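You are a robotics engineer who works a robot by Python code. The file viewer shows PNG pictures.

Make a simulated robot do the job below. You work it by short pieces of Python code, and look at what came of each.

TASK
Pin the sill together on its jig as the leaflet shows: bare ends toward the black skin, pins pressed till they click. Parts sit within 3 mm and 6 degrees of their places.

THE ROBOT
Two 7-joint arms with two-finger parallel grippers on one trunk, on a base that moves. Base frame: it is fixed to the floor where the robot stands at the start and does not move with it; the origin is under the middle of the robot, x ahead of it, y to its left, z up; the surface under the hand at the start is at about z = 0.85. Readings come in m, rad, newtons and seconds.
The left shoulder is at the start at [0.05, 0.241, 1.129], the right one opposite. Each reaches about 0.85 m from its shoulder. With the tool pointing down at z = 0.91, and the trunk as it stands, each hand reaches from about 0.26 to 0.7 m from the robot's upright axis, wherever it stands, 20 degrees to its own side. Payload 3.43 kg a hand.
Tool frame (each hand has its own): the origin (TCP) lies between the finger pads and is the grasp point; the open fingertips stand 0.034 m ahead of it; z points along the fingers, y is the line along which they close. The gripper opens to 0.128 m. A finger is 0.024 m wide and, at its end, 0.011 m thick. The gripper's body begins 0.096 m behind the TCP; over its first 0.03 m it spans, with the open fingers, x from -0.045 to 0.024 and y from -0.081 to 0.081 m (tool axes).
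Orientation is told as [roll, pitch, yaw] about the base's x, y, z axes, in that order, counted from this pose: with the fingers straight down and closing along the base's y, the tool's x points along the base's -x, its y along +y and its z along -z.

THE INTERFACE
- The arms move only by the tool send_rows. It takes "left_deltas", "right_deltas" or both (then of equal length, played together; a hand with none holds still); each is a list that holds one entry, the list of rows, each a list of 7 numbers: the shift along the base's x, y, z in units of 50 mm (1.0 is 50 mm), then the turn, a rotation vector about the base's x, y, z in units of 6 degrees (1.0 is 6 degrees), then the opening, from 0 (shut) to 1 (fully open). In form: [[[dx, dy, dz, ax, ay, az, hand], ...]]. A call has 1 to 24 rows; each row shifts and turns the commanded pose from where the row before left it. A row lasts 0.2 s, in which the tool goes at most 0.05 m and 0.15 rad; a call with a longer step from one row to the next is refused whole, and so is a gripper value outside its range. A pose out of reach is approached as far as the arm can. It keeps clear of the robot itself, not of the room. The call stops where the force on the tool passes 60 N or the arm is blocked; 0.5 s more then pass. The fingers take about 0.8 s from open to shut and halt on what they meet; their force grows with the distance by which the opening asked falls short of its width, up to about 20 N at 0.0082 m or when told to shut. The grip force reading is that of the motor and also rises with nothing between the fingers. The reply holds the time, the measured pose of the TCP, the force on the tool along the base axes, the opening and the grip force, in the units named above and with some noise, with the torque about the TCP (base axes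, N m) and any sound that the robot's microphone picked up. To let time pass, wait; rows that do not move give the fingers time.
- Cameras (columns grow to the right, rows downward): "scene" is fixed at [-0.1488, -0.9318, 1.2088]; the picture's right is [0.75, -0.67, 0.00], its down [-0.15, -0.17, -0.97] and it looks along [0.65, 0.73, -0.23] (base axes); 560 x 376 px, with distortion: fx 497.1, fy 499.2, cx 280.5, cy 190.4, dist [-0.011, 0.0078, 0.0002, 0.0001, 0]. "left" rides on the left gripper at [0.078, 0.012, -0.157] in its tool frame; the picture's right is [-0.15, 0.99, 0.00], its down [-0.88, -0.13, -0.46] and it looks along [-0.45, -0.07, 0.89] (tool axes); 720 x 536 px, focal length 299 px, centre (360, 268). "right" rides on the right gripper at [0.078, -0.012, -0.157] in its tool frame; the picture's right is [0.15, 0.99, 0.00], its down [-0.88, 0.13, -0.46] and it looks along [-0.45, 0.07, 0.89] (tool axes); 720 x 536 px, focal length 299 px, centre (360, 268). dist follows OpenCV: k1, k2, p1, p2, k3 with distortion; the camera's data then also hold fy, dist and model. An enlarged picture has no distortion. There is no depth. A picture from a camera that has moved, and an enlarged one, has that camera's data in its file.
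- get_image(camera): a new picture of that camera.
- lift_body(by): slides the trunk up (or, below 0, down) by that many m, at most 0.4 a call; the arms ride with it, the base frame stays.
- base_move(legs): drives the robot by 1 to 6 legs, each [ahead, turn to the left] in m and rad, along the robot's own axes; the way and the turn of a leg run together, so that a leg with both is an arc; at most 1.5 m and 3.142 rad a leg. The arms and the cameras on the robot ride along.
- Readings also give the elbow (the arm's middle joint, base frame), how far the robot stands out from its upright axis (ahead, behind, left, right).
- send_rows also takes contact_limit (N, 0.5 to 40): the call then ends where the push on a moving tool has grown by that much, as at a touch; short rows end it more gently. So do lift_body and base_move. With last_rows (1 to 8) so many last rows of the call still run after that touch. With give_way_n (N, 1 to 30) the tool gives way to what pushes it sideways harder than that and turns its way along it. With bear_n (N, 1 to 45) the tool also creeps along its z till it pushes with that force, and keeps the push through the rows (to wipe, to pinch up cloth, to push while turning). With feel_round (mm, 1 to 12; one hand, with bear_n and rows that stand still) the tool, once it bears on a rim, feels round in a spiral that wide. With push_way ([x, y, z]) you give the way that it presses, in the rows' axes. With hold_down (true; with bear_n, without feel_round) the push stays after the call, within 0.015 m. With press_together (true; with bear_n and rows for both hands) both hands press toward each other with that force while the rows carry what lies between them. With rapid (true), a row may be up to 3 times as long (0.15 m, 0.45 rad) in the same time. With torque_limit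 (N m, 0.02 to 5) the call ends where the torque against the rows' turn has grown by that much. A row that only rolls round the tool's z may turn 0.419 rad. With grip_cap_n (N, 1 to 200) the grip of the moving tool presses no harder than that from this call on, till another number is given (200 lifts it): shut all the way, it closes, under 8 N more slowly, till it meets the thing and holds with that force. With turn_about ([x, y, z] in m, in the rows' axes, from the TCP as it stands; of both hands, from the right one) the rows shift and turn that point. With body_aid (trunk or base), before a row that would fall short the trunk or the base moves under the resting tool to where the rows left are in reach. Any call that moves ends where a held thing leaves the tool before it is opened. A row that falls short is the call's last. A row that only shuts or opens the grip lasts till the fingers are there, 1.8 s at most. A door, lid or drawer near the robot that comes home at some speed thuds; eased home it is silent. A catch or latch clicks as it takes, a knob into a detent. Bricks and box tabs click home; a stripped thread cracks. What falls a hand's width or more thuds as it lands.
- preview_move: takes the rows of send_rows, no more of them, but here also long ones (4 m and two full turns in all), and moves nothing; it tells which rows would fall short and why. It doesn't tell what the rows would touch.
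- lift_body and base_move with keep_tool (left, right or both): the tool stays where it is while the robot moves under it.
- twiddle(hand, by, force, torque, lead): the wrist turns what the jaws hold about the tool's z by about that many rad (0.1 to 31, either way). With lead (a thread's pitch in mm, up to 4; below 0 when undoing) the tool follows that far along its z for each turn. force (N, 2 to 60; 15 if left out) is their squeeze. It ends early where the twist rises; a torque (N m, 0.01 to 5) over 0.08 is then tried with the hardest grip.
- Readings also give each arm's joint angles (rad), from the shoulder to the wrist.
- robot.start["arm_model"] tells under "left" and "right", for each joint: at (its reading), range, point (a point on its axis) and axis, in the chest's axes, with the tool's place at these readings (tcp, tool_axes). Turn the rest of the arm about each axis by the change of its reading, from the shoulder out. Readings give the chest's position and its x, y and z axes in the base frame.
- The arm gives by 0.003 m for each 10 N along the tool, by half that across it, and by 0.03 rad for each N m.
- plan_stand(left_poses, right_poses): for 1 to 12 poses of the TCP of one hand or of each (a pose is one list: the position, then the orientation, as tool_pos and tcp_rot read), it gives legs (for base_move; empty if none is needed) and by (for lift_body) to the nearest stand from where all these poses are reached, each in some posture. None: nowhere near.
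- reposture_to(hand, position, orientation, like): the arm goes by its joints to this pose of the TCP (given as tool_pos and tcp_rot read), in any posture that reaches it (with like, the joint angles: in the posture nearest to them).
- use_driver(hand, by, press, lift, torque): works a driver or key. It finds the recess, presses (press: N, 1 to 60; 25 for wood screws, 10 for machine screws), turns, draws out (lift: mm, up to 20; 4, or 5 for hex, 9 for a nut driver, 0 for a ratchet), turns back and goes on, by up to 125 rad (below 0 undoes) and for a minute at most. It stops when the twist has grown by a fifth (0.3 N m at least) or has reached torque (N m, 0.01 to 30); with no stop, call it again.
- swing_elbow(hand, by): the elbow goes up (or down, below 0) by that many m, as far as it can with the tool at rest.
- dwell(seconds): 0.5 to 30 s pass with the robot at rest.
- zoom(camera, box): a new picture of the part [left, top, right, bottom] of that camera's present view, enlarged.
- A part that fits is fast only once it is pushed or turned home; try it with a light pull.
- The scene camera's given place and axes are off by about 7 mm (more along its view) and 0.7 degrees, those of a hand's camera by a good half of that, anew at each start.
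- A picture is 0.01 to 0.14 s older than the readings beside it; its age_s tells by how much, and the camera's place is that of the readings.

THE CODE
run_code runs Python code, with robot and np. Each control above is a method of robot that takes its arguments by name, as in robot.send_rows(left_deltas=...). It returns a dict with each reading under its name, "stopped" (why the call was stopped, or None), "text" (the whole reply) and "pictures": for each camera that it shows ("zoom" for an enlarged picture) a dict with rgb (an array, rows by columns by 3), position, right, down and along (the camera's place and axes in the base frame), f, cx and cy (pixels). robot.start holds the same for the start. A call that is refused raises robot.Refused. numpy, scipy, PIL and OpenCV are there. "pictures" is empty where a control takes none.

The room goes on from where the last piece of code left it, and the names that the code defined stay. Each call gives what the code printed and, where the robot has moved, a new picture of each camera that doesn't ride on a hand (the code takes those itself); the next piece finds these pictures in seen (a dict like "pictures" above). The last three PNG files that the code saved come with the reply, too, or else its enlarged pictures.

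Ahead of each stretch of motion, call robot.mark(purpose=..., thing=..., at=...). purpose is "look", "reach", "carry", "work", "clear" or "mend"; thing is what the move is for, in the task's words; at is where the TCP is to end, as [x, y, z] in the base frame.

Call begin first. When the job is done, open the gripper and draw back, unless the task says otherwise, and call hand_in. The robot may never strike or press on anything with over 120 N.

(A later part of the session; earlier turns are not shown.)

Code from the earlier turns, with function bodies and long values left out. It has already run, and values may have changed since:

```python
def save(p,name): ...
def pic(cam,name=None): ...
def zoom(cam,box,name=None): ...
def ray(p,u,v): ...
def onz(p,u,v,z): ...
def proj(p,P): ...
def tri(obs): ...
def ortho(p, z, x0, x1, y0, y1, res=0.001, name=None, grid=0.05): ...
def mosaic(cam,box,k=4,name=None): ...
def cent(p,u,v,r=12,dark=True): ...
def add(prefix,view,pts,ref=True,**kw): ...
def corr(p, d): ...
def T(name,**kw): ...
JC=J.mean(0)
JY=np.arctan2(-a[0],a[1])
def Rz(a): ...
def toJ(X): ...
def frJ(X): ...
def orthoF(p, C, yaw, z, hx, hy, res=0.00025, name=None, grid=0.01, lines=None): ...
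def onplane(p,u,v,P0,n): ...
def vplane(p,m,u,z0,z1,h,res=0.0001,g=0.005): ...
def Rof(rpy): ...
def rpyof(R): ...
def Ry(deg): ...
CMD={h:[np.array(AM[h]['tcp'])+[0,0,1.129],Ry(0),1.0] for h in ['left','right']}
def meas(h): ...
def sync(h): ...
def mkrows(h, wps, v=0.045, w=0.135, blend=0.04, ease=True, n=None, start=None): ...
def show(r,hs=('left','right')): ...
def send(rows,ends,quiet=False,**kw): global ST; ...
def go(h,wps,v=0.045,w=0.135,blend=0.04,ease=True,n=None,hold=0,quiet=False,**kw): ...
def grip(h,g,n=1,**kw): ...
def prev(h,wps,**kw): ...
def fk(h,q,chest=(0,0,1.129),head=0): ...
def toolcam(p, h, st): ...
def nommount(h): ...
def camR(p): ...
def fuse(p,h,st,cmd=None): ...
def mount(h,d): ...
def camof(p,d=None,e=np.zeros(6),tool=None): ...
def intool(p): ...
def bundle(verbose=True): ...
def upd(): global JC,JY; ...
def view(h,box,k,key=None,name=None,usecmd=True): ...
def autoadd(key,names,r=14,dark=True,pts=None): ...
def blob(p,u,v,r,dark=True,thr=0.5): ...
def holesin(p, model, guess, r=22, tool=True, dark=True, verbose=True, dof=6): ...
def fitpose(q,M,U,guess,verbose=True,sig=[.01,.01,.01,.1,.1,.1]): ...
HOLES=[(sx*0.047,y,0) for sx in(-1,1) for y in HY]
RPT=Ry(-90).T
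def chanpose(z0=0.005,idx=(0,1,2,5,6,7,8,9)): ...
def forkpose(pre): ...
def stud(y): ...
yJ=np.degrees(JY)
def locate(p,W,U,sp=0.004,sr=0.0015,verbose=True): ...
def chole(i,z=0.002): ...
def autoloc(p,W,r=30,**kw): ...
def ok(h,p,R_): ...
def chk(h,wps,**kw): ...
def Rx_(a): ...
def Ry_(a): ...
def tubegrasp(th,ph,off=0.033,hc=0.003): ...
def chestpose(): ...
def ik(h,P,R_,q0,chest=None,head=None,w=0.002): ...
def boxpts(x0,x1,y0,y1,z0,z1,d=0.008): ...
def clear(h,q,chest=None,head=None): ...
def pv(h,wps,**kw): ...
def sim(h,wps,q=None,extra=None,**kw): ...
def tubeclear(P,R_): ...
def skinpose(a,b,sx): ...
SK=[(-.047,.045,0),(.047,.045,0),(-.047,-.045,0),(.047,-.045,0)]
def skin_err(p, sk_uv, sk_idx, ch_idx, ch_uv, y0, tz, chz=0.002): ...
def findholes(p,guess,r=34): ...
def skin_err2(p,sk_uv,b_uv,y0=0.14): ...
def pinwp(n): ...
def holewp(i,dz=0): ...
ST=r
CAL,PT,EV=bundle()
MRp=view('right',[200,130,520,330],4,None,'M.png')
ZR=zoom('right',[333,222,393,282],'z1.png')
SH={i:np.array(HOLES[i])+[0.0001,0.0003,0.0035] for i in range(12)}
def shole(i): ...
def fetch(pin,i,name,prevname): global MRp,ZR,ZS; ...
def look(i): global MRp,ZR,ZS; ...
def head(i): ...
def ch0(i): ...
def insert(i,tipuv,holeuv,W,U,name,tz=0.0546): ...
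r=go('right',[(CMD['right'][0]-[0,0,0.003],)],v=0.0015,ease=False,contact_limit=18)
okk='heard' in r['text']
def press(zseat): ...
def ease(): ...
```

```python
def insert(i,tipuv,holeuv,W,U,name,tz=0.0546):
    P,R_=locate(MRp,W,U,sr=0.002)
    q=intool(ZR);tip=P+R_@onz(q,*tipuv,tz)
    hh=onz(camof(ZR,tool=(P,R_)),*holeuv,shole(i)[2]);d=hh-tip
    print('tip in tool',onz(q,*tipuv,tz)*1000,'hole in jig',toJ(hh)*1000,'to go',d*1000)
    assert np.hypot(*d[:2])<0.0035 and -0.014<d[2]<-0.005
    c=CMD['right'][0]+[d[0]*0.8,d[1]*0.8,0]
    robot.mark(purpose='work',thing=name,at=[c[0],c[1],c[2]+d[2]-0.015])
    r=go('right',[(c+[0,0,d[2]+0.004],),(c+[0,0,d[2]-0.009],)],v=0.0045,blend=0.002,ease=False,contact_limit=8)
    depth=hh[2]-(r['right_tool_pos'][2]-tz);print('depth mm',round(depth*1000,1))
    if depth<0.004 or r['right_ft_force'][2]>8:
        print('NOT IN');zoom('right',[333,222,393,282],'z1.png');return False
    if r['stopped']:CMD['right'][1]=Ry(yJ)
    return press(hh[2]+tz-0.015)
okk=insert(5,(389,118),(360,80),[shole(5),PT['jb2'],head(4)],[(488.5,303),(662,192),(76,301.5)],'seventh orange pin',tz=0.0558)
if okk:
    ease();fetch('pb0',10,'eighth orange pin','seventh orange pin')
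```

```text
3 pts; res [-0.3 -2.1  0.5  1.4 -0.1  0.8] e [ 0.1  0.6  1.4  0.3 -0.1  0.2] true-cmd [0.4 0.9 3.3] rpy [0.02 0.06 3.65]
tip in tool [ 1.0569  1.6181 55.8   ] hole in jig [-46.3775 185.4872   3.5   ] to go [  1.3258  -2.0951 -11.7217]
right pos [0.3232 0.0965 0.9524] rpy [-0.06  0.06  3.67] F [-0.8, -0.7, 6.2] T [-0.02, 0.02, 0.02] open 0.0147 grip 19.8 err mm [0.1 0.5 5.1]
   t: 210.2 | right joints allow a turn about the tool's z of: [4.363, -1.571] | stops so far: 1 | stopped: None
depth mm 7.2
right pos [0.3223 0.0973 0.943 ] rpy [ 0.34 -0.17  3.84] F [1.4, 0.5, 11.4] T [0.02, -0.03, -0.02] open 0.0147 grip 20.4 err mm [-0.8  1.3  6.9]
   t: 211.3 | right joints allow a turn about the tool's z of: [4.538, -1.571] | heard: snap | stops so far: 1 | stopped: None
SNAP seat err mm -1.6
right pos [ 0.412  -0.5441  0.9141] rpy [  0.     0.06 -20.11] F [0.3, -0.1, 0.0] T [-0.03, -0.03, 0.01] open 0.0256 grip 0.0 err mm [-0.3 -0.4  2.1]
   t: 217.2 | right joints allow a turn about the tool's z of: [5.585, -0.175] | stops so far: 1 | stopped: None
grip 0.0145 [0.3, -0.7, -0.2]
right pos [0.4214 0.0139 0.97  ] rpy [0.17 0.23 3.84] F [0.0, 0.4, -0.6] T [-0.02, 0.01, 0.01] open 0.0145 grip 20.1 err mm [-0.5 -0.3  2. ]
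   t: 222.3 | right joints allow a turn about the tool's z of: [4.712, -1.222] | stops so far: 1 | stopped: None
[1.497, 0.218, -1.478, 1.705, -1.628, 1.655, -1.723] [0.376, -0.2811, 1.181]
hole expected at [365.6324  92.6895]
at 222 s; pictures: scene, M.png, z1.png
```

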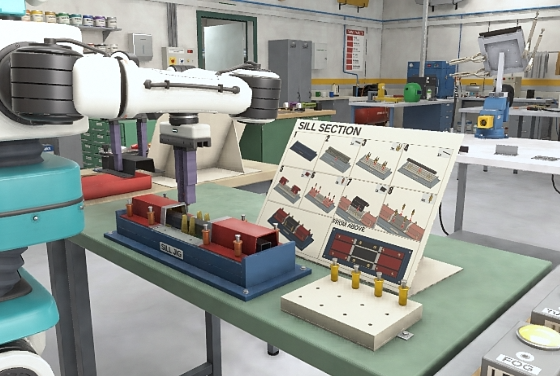

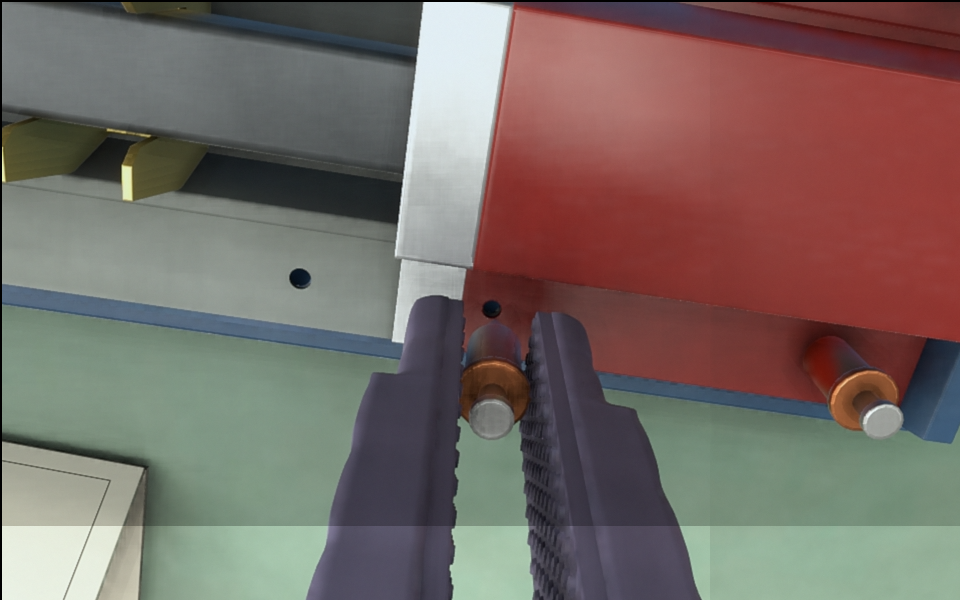

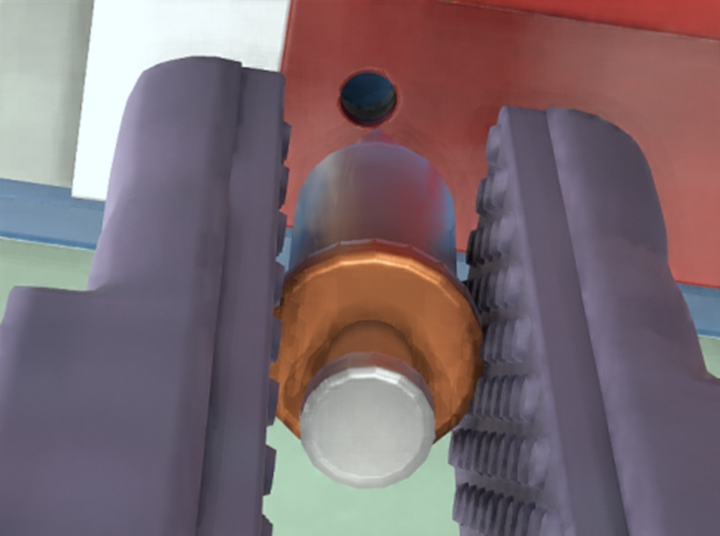

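```python
okk=insert(10,(377,131),(368.5,98),[shole(10),ch0(9),head(11)],[(491.5,309),(300,278.5),(881,420)],'eighth orange pin',tz=0.0558)
MLb=view('left',[220,100,520,240],4,None,'M.png',usecmd=False)
```

```text
3 pts; res [-0.5 -1.2  0.5  0.2  0.   0.8] e [-0.8 -0.3  2.1  1.   1.1 -2. ] true-cmd [-1.  -0.5  3.3] rpy [0.18 0.28 3.64]
tip in tool [-0.2382  0.8129 55.8   ] hole in jig [47.3739 95.4618  3.5   ] to go [  1.3963  -0.2478 -11.7149]
right pos [0.4223 0.0134 0.961 ] rpy [0.17 0.23 3.84] F [-0.7, -0.6, 2.0] T [0.0, 0.0, -0.02] open 0.0145 grip 20.4 err mm [0. 0. 0.]
   t: 223.7 | right joints allow a turn about the tool's z of: [4.712, -1.222] | stops so far: 1 | stopped in row 5 (right hand): the force on the tool changed by as much as was asked; the commanded pose now lies on the row's line, as far along as the tool got | stopped: stopped in row 5 (right hand): the force on the tool changed by as much as was asked; the commanded pose now lies on the row's line, as far along as the tool got
depth mm -1.4
NOT IN
at 224 s; pictures: scene, z1.png, M.png
```

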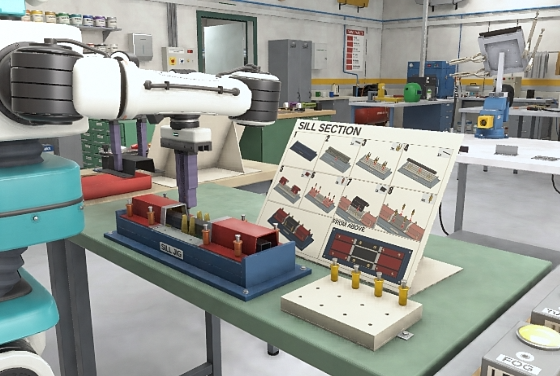

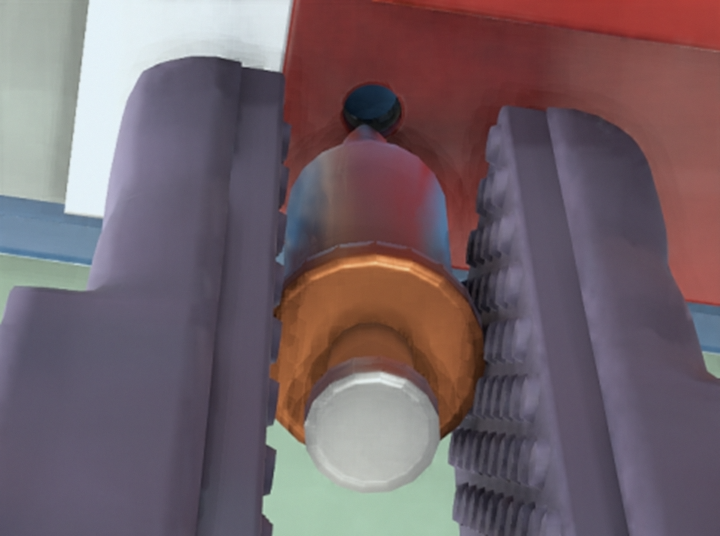

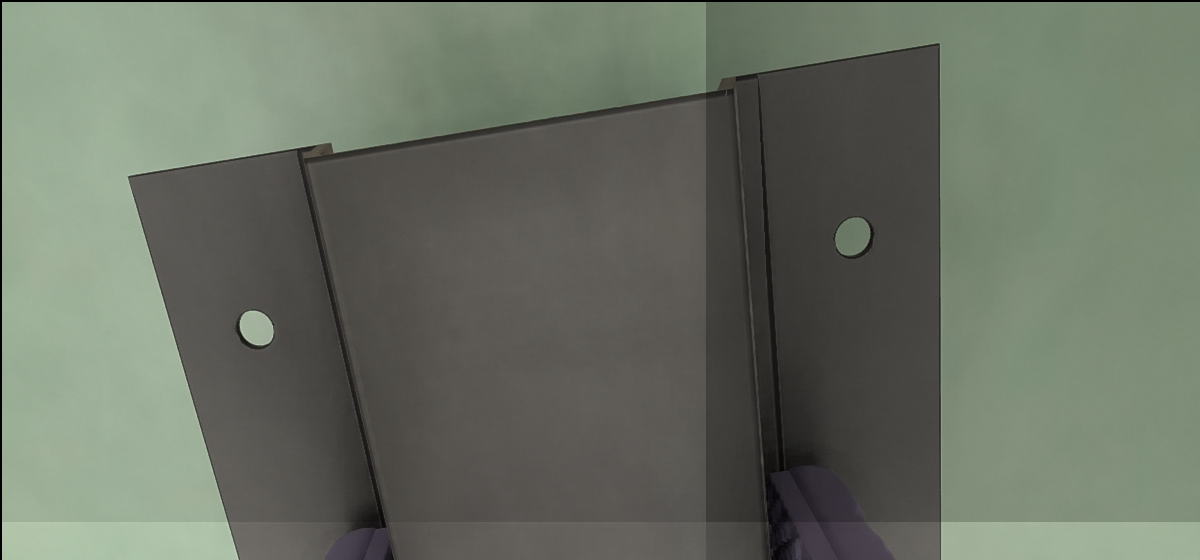

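```python
CMD['right'][1]=Ry(yJ)
robot.mark(purpose='mend',thing='eighth orange pin',at=[0.421,0.014,0.944])
c=CMD['right'][0]+Rz(JY)@[-0.0017,0.0004,0]
r=go('right',[(c+[0,0,0.001],)],n=1)
ZR=zoom('right',[333,222,393,282],'z1.png')
```

```text
right pos [0.4212 0.0157 0.9629] rpy [0.17 0.23 3.84] F [0.0, -0.3, 0.4] T [0.0, 0.04, -0.01] open 0.0145 grip 20.2 err mm [0.6 2.  0.9]
   t: 224.2 | right joints allow a turn about the tool's z of: [4.712, -1.222] | stops so far: 1 | stopped: None
at 224 s; pictures: scene, z1.png
```

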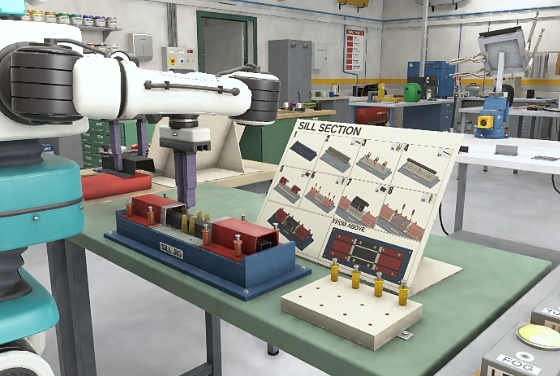

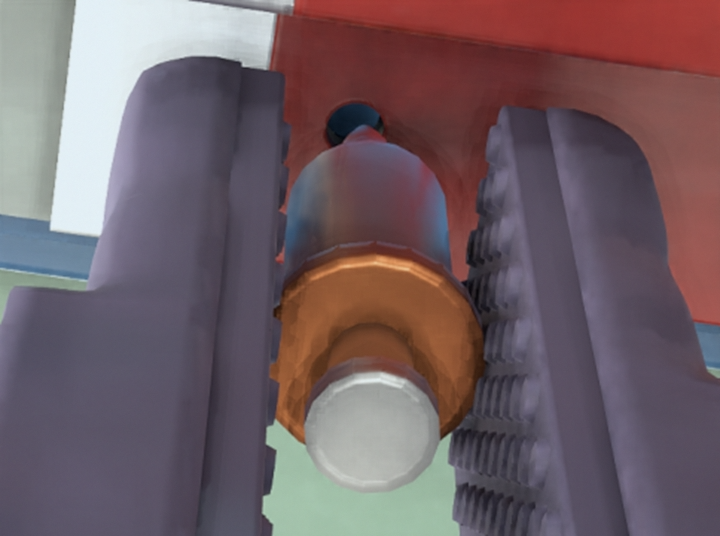

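```python
robot.mark(purpose='work',thing='eighth orange pin',at=[0.421,0.014,0.944])
c=CMD['right'][0]+[0,-0.0004,0]
r=go('right',[(c-[0,0,0.011],)],v=0.0035,ease=False,contact_limit=8)
depth=shole(10)[2]-(r['right_tool_pos'][2]-0.0562);print('depth',depth)
if depth>0.004: okk=press(shole(10)[2]+0.0562-0.015)
else: zoom('right',[333,222,393,282],'z1.png')
```

```text
right pos [0.4227 0.0133 0.9523] rpy [0.17 0.23 3.84] F [0.3, -0.8, 3.6] T [-0.01, 0.04, 0.0] open 0.0145 grip 20.4 err mm [2.1 0.  1.3]
   t: 225.5 | right joints allow a turn about the tool's z of: [4.712, -1.222] | stops so far: 1 | stopped: None
depth 0.007666700124260073
right pos [0.4205 0.0139 0.9421] rpy [ 0.11 -0.06  3.9 ] F [0.2, -1.2, 13.7] T [0.02, 0.03, 0.0] open 0.0147 grip 19.7 err mm [-0.1  0.6  5.6]
   t: 226.9 | right joints allow a turn about the tool's z of: [4.712, -1.222] | heard: snap | stops so far: 1 | stopped: None
SNAP seat err mm -2.9
at 227 s; pictures: scene, z1.png
```

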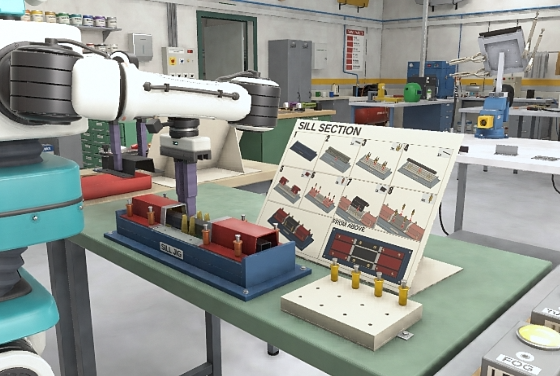

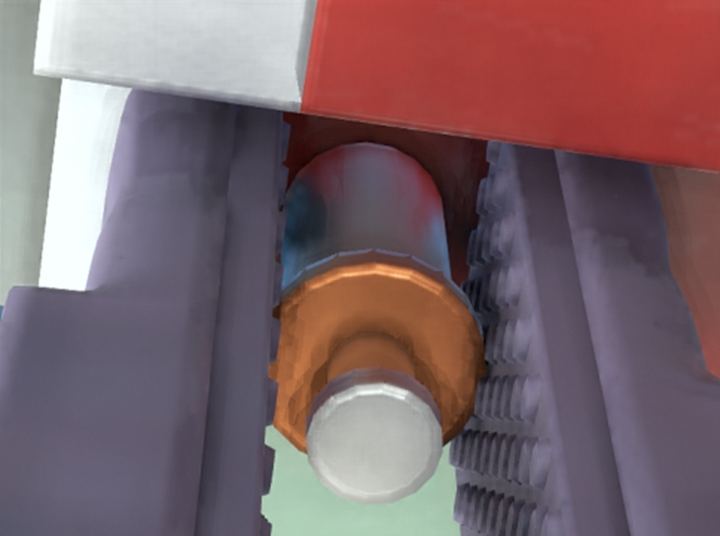

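```python
tk,Rk=fitpose(intool(MLb),SK[:2],[(255.5,328.5),(853.5,236.5)],(np.array([0,0,0.040]),RPT),sig=[.01,.01,.01,.002,.002,.1]);print(tk*1000)
Rp=Rz(JY)@Rk.T;Rp=Ry(np.degrees(rpyof(Rp)[2]))
PP=frJ([0.0001,0.0002,0.0035])-Rp@tk;print(PP)
CMD['left'][0]=np.array([0.4277,0.2985,1.0083]);CMD['left'][1]=Ry(-86.06)
ease()
c=CMD['right'][0].copy();g=pinwp('pc3')
rR,eR,_=mkrows('right',[([c[0],c[1],0.995],None,0.2),([g[0],g[1],0.985],Ry(0)),([g[0],g[1],0.965],)],v=0.042,blend=0.025,start=[c,CMD['right'][1],0.2])
rL,eL,_=mkrows('left',[([PP[0],PP[1]+0.0,1.005],Rp),([PP[0],PP[1],0.988],)],v=0.038,blend=0.02)
rL=[[0,0,0,0,0,0,0.0]]*4+rL;n=max(len(rL),len(rR));rR=rR+[[0,0,0,0,0,0,0.2]]*(n-len(rR));rL=rL+[[0,0,0,0,0,0,0.]]*(n-len(rL))
t=robot.preview_move(left_deltas=[rL+[[0,0,-0.95,0,0,0,0]]],right_deltas=[rR+[[0,0,0,0,0,0,0.2]]])['text'];print(n,t)
assert 'every row' in t and 'short' not in t
robot.mark(purpose='clear',thing='eighth orange pin',at=[c[0],c[1],0.995])
r=grip('right',0.2,quiet=True);assert r['right_opening']>0.022
robot.mark(purpose='carry',thing='black skin',at=list(PP))
r=send({'left':rL,'right':rR},{'left':eL,'right':eR})
ML30=view('left',[200,0,540,240],4,None,'M.png')
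```

```text
2 pts res [ 0.  0. -0.  0.] shift mm [ 0.51  0.11 -0.2 ] rot deg [-0.   0.   0.1]
[ 0.5139  0.1112 39.7966]
[ 0.3814 -0.0842  0.9436]
16 every row is in reach
left pos [ 0.3816 -0.0816  0.9877] rpy [  0.11   0.   -86.06] F [-0.4, 1.0, -3.5] T [0.03, 0.01, 0.01] open 0.0597 grip 20.4 err mm [ 0.2  2.6 -0.3]
right pos [ 0.4484 -0.4095  0.9666] rpy [ 0.   -0.11 -0.11] F [0.5, 0.0, 0.8] T [-0.01, -0.01, -0.01] open 0.0257 grip 0.1 err mm [ 1.1 -0.2  1.6]
   t: 231.9 | left joints allow a turn about the tool's z of: [3.142, -2.967] | right joints allow a turn about the tool's z of: [5.585, -0.349] | stops so far: 1 | stopped: None
at 232 s; pictures: scene, M.png
```

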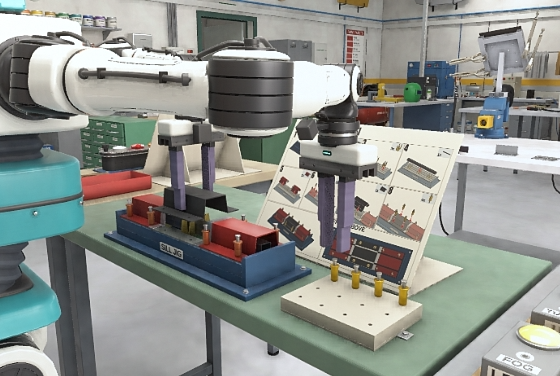

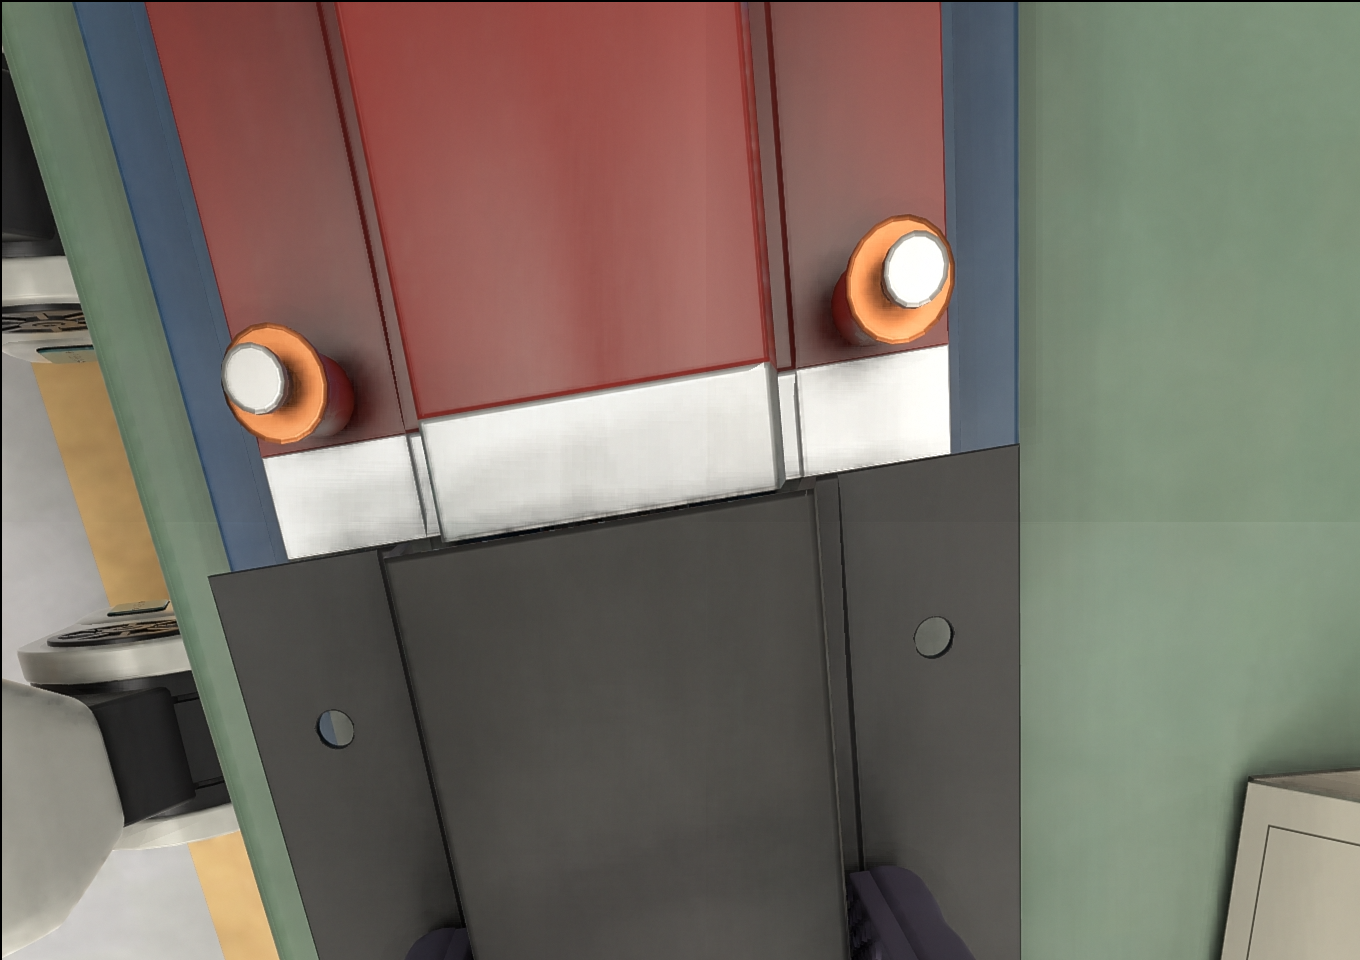

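```python
OFF=np.array([0.0003,0.0003,0])
REF=[frJ(OFF+p) for p in[(-.06,.08665,.0035),(.06,.08665,.0035),(-.047,.095,.0427),(.047,.095,.0427)]]
def blk(p,U):
    P,R_=locate(p,REF[:len(U)],U,sr=0.0015)
    C=toJ(P+R_@tk);M=Rz(-JY)@R_@Rk;yw=np.degrees(np.arctan2(M[1,0],M[0,0]));print('black in jig',C*1000,round(yw,2));return C,yw,P,R_
C,yw,P,R_=blk(ML30,[(262,458),(947.5,345),(253,378),(917,269)])
q=camof(ML30,tool=(P,R_));print('red end top',toJ(onz(q,445,541,JC[2]+.0415))*1000,toJ(onz(q,775,487,JC[2]+.0415))*1000)
AIM3=np.array([0.0001,0.0003,0.0035]);d=Rz(JY)@(AIM3-C);print(d*1000)
assert np.abs(d[:2]).max()<0.004
c=CMD['left'][0]+[d[0]*0.8,d[1]*0.8,0];Rn=Rz(np.radians(-yw))@CMD['left'][1]
r=go('left',[(c-[0,0,0.005],Rn),([c[0],c[1],c[2]+d[2]+0.023],)],v=0.005,blend=0.003,contact_limit=5)
ML31=view('left',[200,0,540,240],4,None,'M.png')
```

```text
4 pts; res [-1.9  0.1  0.1  0.5  1.8  0.9 -0.3 -1.4] e [ 0.3  0.4 -1.  -0.4  1.7  3. ] true-cmd [ 0.3  1.8 -1.2] rpy [  0.02   0.01 -85.74]
black in jig [ 0.4872  1.9939 46.7764] 0.29
red end top [-24.5831  70.6887  41.5   ] [25.65   70.9484 41.5   ]
[ -0.2719  -1.7162 -43.2764]
left pos [ 0.3804 -0.0827  0.9679] rpy [  0.11   0.   -86.06] F [-0.6, 0.4, -3.8] T [0.0, 0.0, 0.02] open 0.0597 grip 19.9 err mm [-0.8  2.9  0.2]
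   t: 233.4 | left joints allow a turn about the tool's z of: [3.142, -2.967] | stops so far: 1 | stopped: None
at 233 s; pictures: scene, M.png
```

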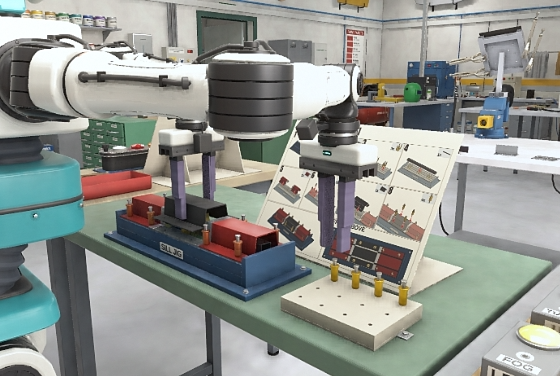

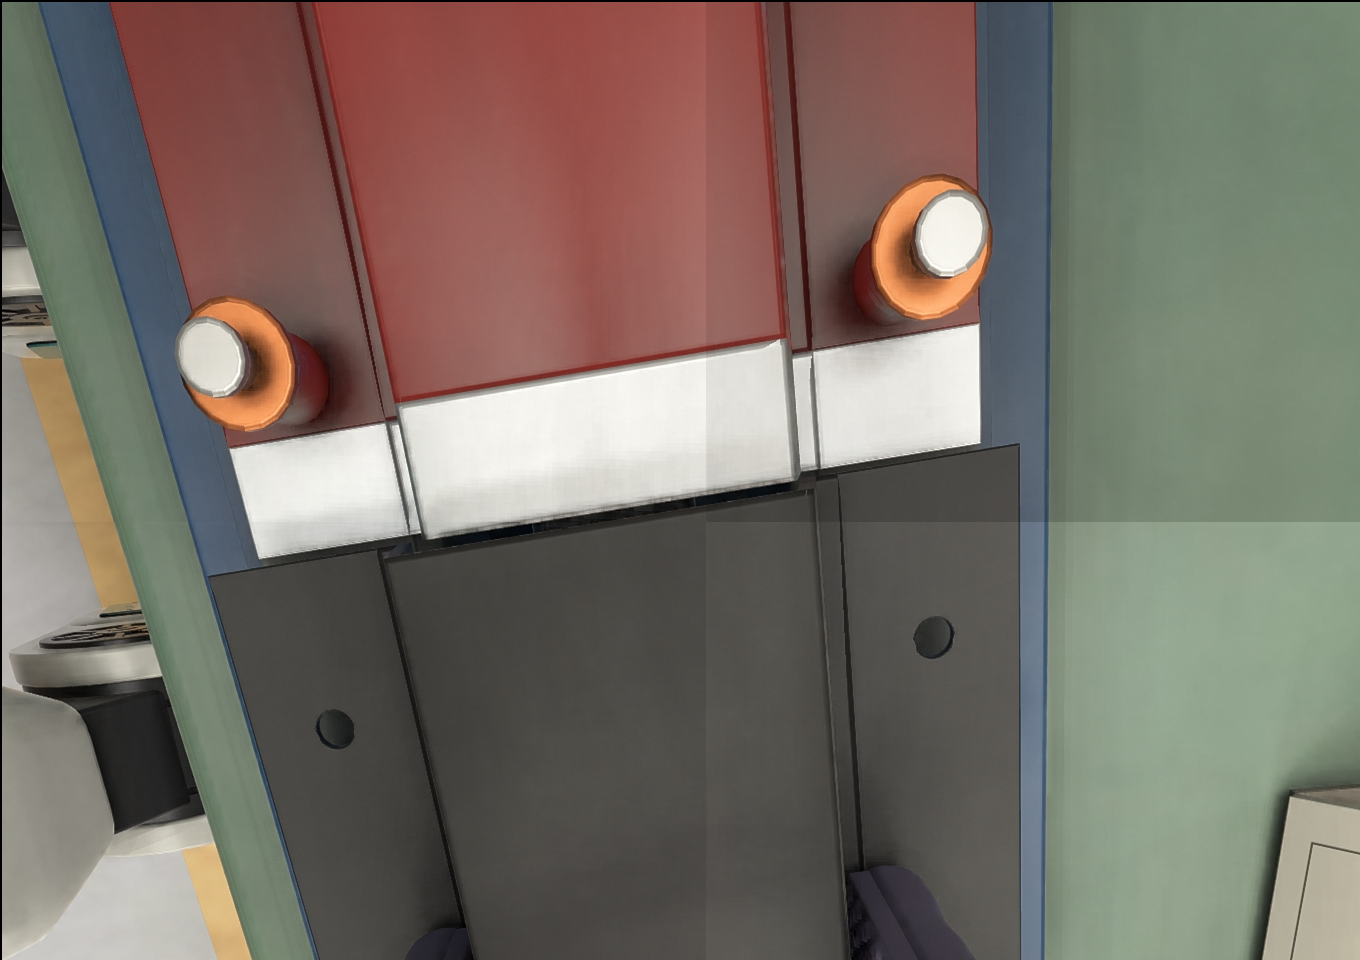

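```python
REF=[frJ(OFF+p) for p in[(-.06,.08665,.0035),(.06,.08665,.0035),(-.06,.0704,.0035),(.06,.0704,.0035)]]
C,yw,P,R_=blk(ML31,[(229.5,449),(978.5,324),(259,558),(980.5,443)])
q=camof(ML31,tool=(P,R_));print('black corners',toJ(onz(q,208.5,576,JC[2]+C[2]))*1000,toJ(onz(q,1019.5,444,JC[2]+C[2]))*1000)
d=Rz(JY)@(AIM3-C);print(d*1000)
assert np.abs(d[:2]).max()<0.002
c=CMD['left'][0]+[d[0]*0.6,d[1]*0.6,0]
r=go('left',[(c-[0,0,0.003],),([c[0],c[1],c[2]+d[2]-0.0008],)],v=0.003,blend=0.002,contact_limit=6)
ML32=view('left',[200,0,540,240],4,None,'M.png')
```

```text
4 pts; res [ 0.2  0.6  0.3  0.7 -0.3 -0.2 -0.2 -1.1] e [ 0.1  0.2  0.6 -0.   0.1  1.3] true-cmd [-0.4  1.8  0.7] rpy [  0.15   0.   -85.85]
black in jig [-0.3851  0.713  28.3216] 0.18
black corners [-60.4754  70.0281  28.3216] [59.5235 70.2999 28.3216]
[  0.5119  -0.3793 -24.8216]
left pos [ 0.3806 -0.0842  0.9531] rpy [  0.23  -0.29 -85.89] F [1.4, -0.8, -2.9] T [-0.02, -0.02, 0.02] open 0.0591 grip 19.8 err mm [0. 0. 0.]
   t: 235.5 | left joints allow a turn about the tool's z of: [2.967, -2.967] | stops so far: 1 | stopped in row 8 (left hand): the force on the tool changed by as much as was asked; the commanded pose now lies on the row's line, as far along as the tool got | stopped: stopped in row 8 (left hand): the force on the tool changed by as much as was asked; the commanded pose now lies on the row's line, as far along as the tool got
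at 235 s; pictures: scene, M.png
```

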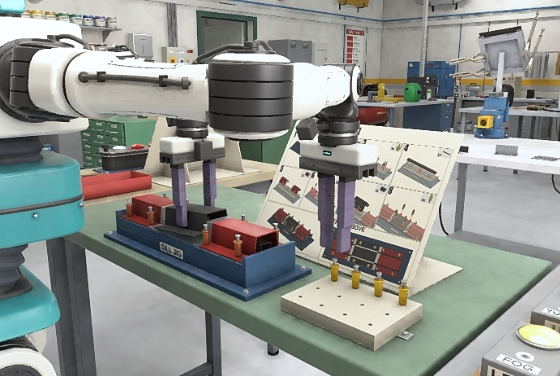

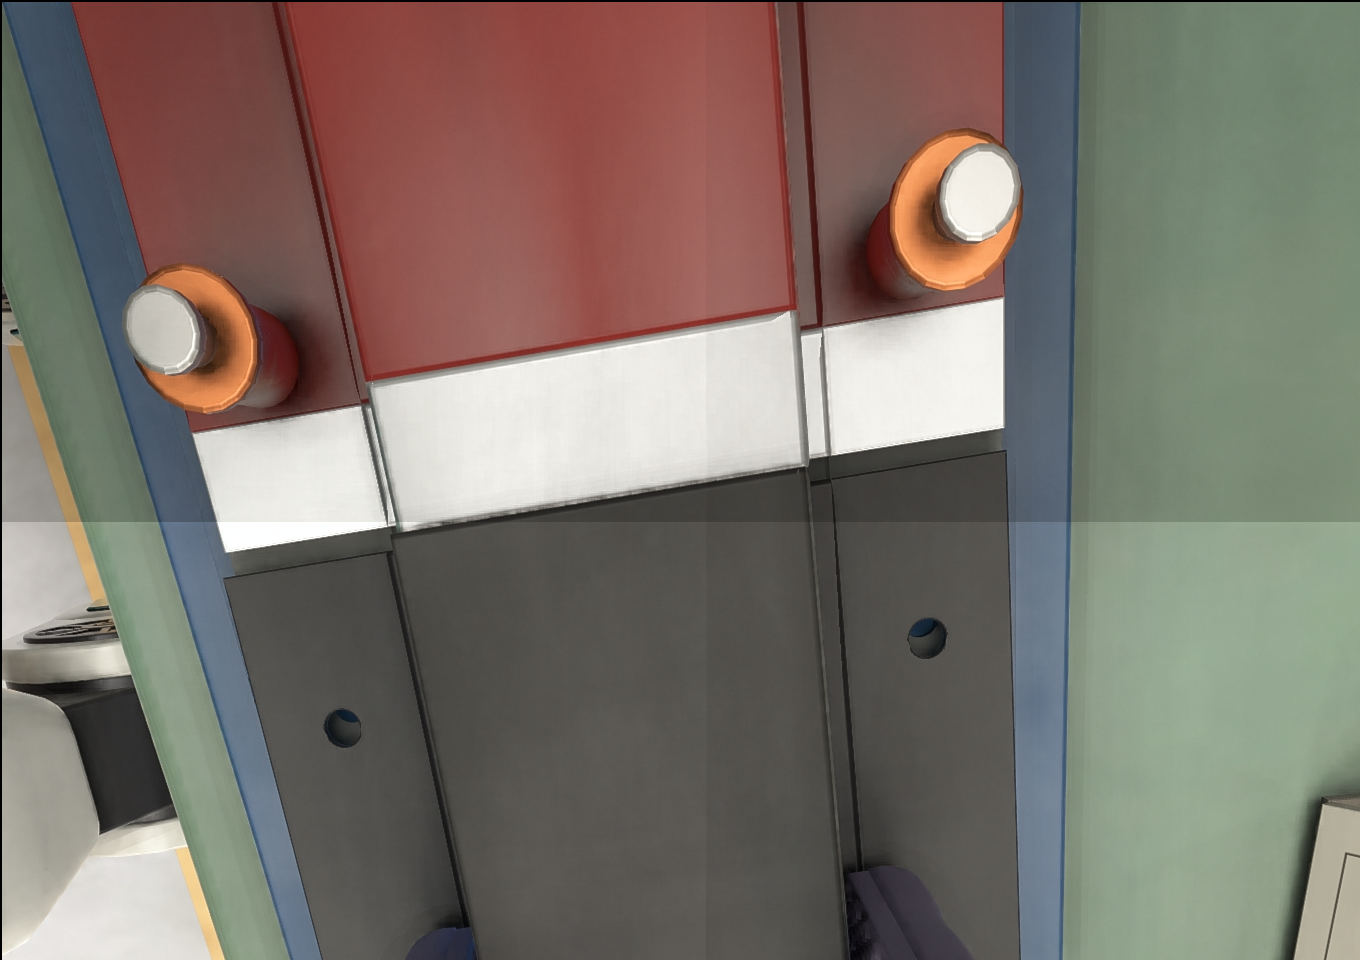

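```python
MS32=mosaic('scene',[140,185,260,255],6,'M2.png')
P,R_=locate(ML32,REF,[(192.5,433),(1002.5,297),(226,552),(1004,428)],sr=0.0015)
BM=SK[:2]+[(-.06,.0695,0),(.06,.0695,0),(-.0255,.0695,.038),(.0255,.0695,.038)]
t0_,R0_=fitpose(intool(ML31),BM,[(335.5,728.5),(933.5,636.5),(208.5,576),(1019.5,444),(387,561),(808,492)],(tk,Rk));print(t0_*1000)
t2,R2=fitpose(intool(ML32),BM,[(342.5,727.5),(927,638),(224,578),(1006,450.5),(395,537),(803,469)],(tk,Rk));print(t2*1000)
for m in[(0,.0695,-.0015),(0,.0695,.038),(0,-.0695,-.0015),(0,-.0695,.038),(0,0,0)]:print(m,toJ(P+R_@(t2+R2@np.array(m)))*1000)
MR32=view('right',[500,100,720,290],5,None,'M3.png')
```

```text
4 pts; res [ 0.1  0.9  0.8  1.6 -0.6 -0.9 -0.4 -1.7] e [ 0.6 -1.1  0.6 -0.   0.2 -0.1] true-cmd [ 0.7 -1.3  0.6] rpy [  0.15  -0.31 -85.81]
6 pts res [ 0.9 -0.5 -0.6  0.2  0.8  0.2 -1.  -0.1 -2.2  0.2  2.1 -0. ] shift mm [-0.06 -0.04  0.71] rot deg [-0.29  0.29 -0.  ]
[ 0.4534  0.0722 40.5037]
6 pts res [ 1.3 -0.1 -0.5 -0.3  0.   0.2 -0.5  0.3 -1.7 -0.3  1.5  0.3] shift mm [-0.7   0.02  1.63] rot deg [ 0.19 -4.42  0.02]
[-0.1867  0.1288 41.4309]
(0, 0.0695, -0.0015) [-0.1805 67.1624  4.7723]
(0, 0.0695, 0.038) [-0.1667 70.4239 44.1374]
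(0, -0.0695, -0.0015) [  0.3024 -71.3621  16.2491]
(0, -0.0695, 0.038) [  0.3163 -68.1007  55.6142]
(0, 0, 0) [ 0.0615 -1.976  12.0056]
at 235 s; pictures: M2.png, M3.png
```

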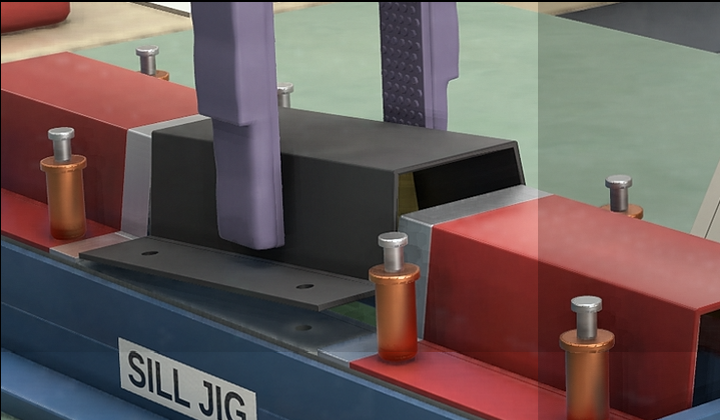

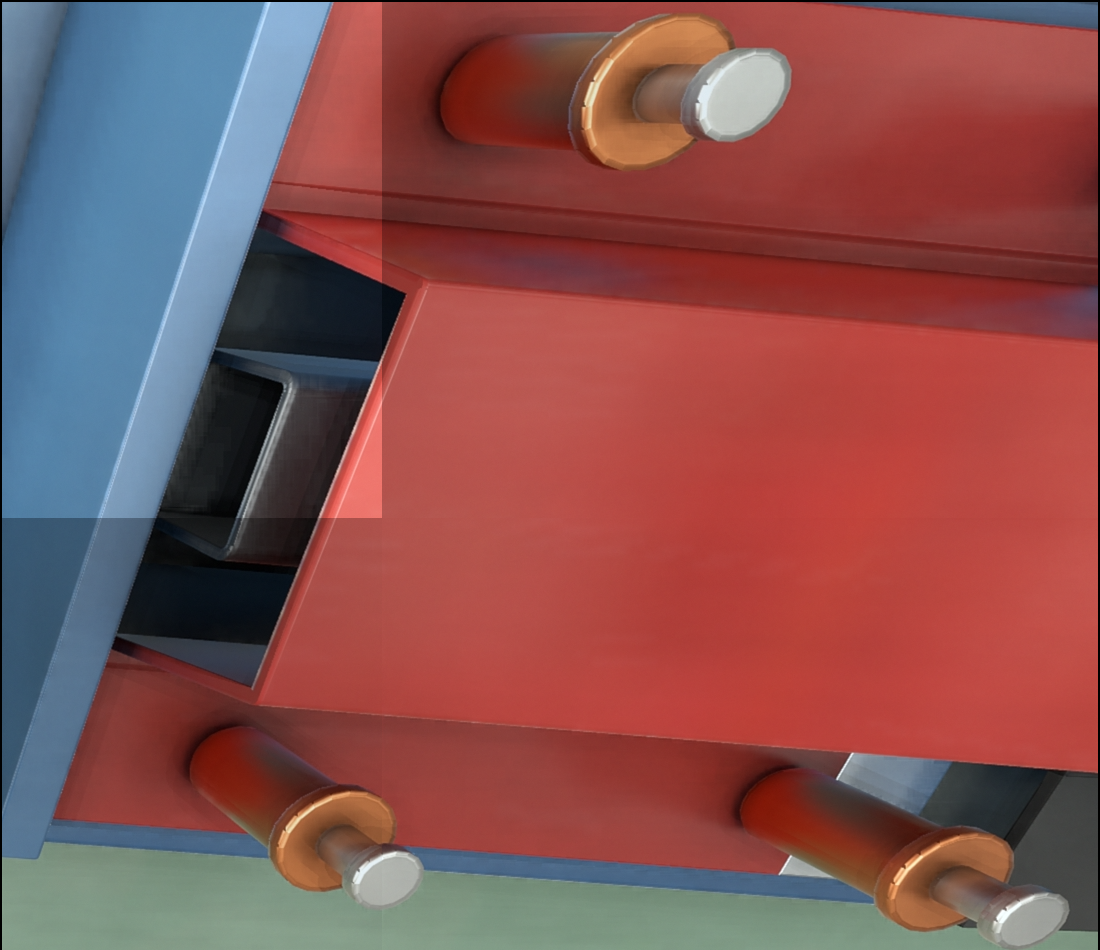

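```python
tk2,Rk2=t2,R2
def blkpose(p,U,verbose=True):
    P,R_=locate(p,REF,U,sr=0.0015)
    for m in[(0,.0695,-.0015),(0,.0695,.038),(0,-.0695,-.0015),(0,0,0)]:print(m,toJ(P+R_@(tk2+Rk2@np.array(m)))*1000)
    return P,R_
def rigid(h,P,R_,piv,ang,shift):
    # the held part turns by ang (deg) about the jig's x through piv and shifts (jig axes)
    Q=Rz(JY)@Rx_(ang)@Rz(-JY);pv_=frJ(piv)
    return CMD[h][0]+(Q@(P-pv_)+pv_+Rz(JY)@np.array(shift)-P),Q@CMD[h][1]
robot.mark(purpose='mend',thing='black skin',at=list(PP))
w1=rigid('left',P,R_,[0,-.0714,.0162],3.0,[0,0,0.0012]);w2=rigid('left',P,R_,[0,-.0714,.0162],3.0,[0,0.0024,0.0012])
print(w1[0]-CMD['left'][0],w2[0]-CMD['left'][0])
r=go('left',[w1,w2],v=0.002,blend=0.001,ease=False,hold=2)
ML33=view('left',[200,0,540,240],4,None,'M.png');MS33=mosaic('scene',[140,185,260,255],6,'M2.png')
```

```text
[ 0.0001 -0.002   0.0048] [-0.      0.0004  0.0048]
left pos [ 0.3802 -0.085   0.9592] rpy [  0.     2.75 -86.17] F [-0.7, -3.5, -4.0] T [-0.05, 0.03, 0.05] open 0.0591 grip 19.9 err mm [-0.4 -1.2  1.3]
   t: 236.7 | left_mean force: [0.49, -2.44, -3.55] | right_mean force: [-0.1, 0.23, -0.11] | left joints allow a turn about the tool's z of: [2.967, -2.967] | stops so far: 1 | stopped: None
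at 237 s; pictures: scene, M.png, M2.png
```

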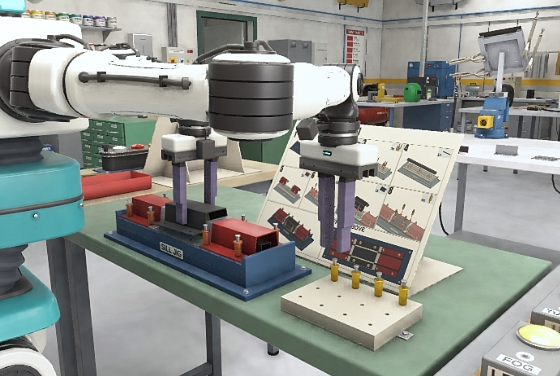

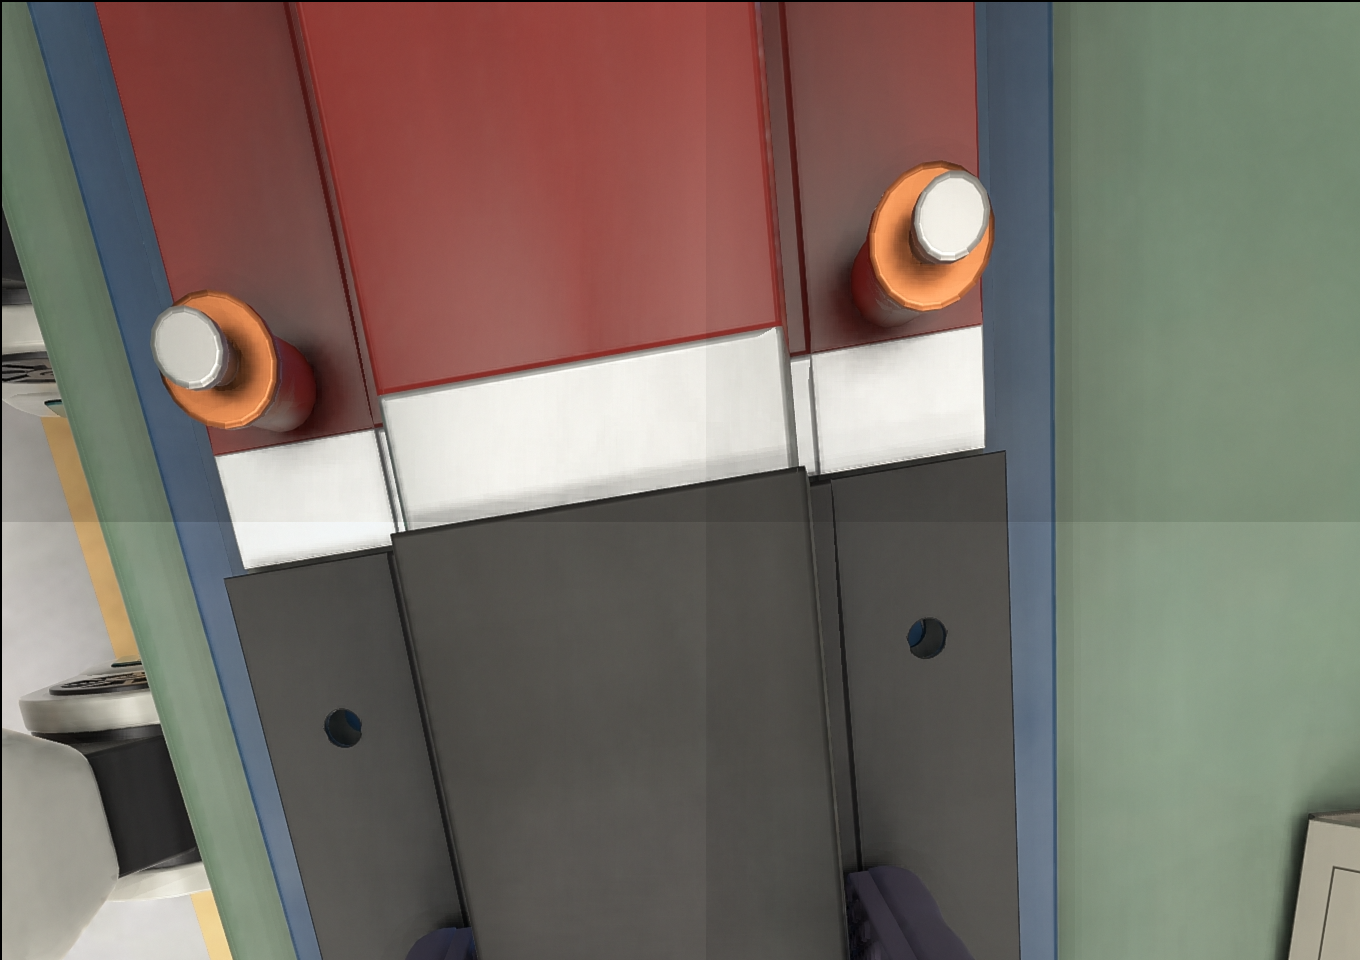

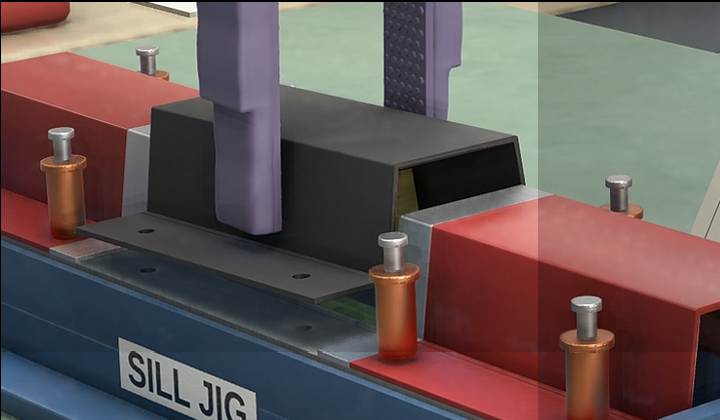

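```python
P,R_=blkpose(ML33,[(215,457),(982,325),(245,569),(984.5,448)])
Cn=toJ(P+R_@tk2);M=Rz(-JY)@R_@Rk2;tilt=np.degrees(np.arctan2(M[2,1],M[1,1]));print('tilt',tilt)
w1=rigid('left',P,R_,[0,.0707,.0415],-tilt*0.25,[0,0,-0.004])
w2=rigid('left',P,R_,[0,.0707,.0415],-tilt*0.5,[0,0,-0.0065])
r=go('left',[w1,w2],v=0.0012,blend=0.001,ease=False,contact_limit=3)
ML34=view('left',[200,0,540,240],4,None,'M.png');MS34=mosaic('scene',[140,185,260,255],6,'M2.png')
```

```text
4 pts; res [ 0.3  0.8 -0.1  1.5 -0.6 -0.7  0.5 -1.7] e [ 1.2 -1.  -0.  -0.2  0.1  0.4] true-cmd [ 1.1 -1.8  0.7] rpy [  0.03   2.77 -86.08]
(0, 0.0695, -0.0015) [ 0.3938 69.4959 13.4654]
(0, 0.0695, 0.038) [ 0.5027 70.6384 52.9487]
(0, -0.0695, -0.0015) [  0.2494 -69.4458  17.4861]
(0, 0, 0) [ 0.3257  0.0684 16.9751]
tilt -1.6575587957442537
left pos [ 0.3817 -0.0855  0.9579] rpy [  0.11   2.75 -86.17] F [-0.1, -3.3, -3.4] T [-0.07, -0.01, 0.07] open 0.0591 grip 19.6 err mm [0. 0. 0.]
   t: 237.9 | left joints allow a turn about the tool's z of: [2.967, -2.967] | stops so far: 1 | stopped in row 4 (left hand): the force on the tool changed by as much as was asked; the commanded pose now lies on the row's line, as far along as the tool got | stopped: stopped in row 4 (left hand): the force on the tool changed by as much as was asked; the commanded pose now lies on the row's line, as far along as the tool got
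at 238 s; pictures: scene, M.png, M2.png
```

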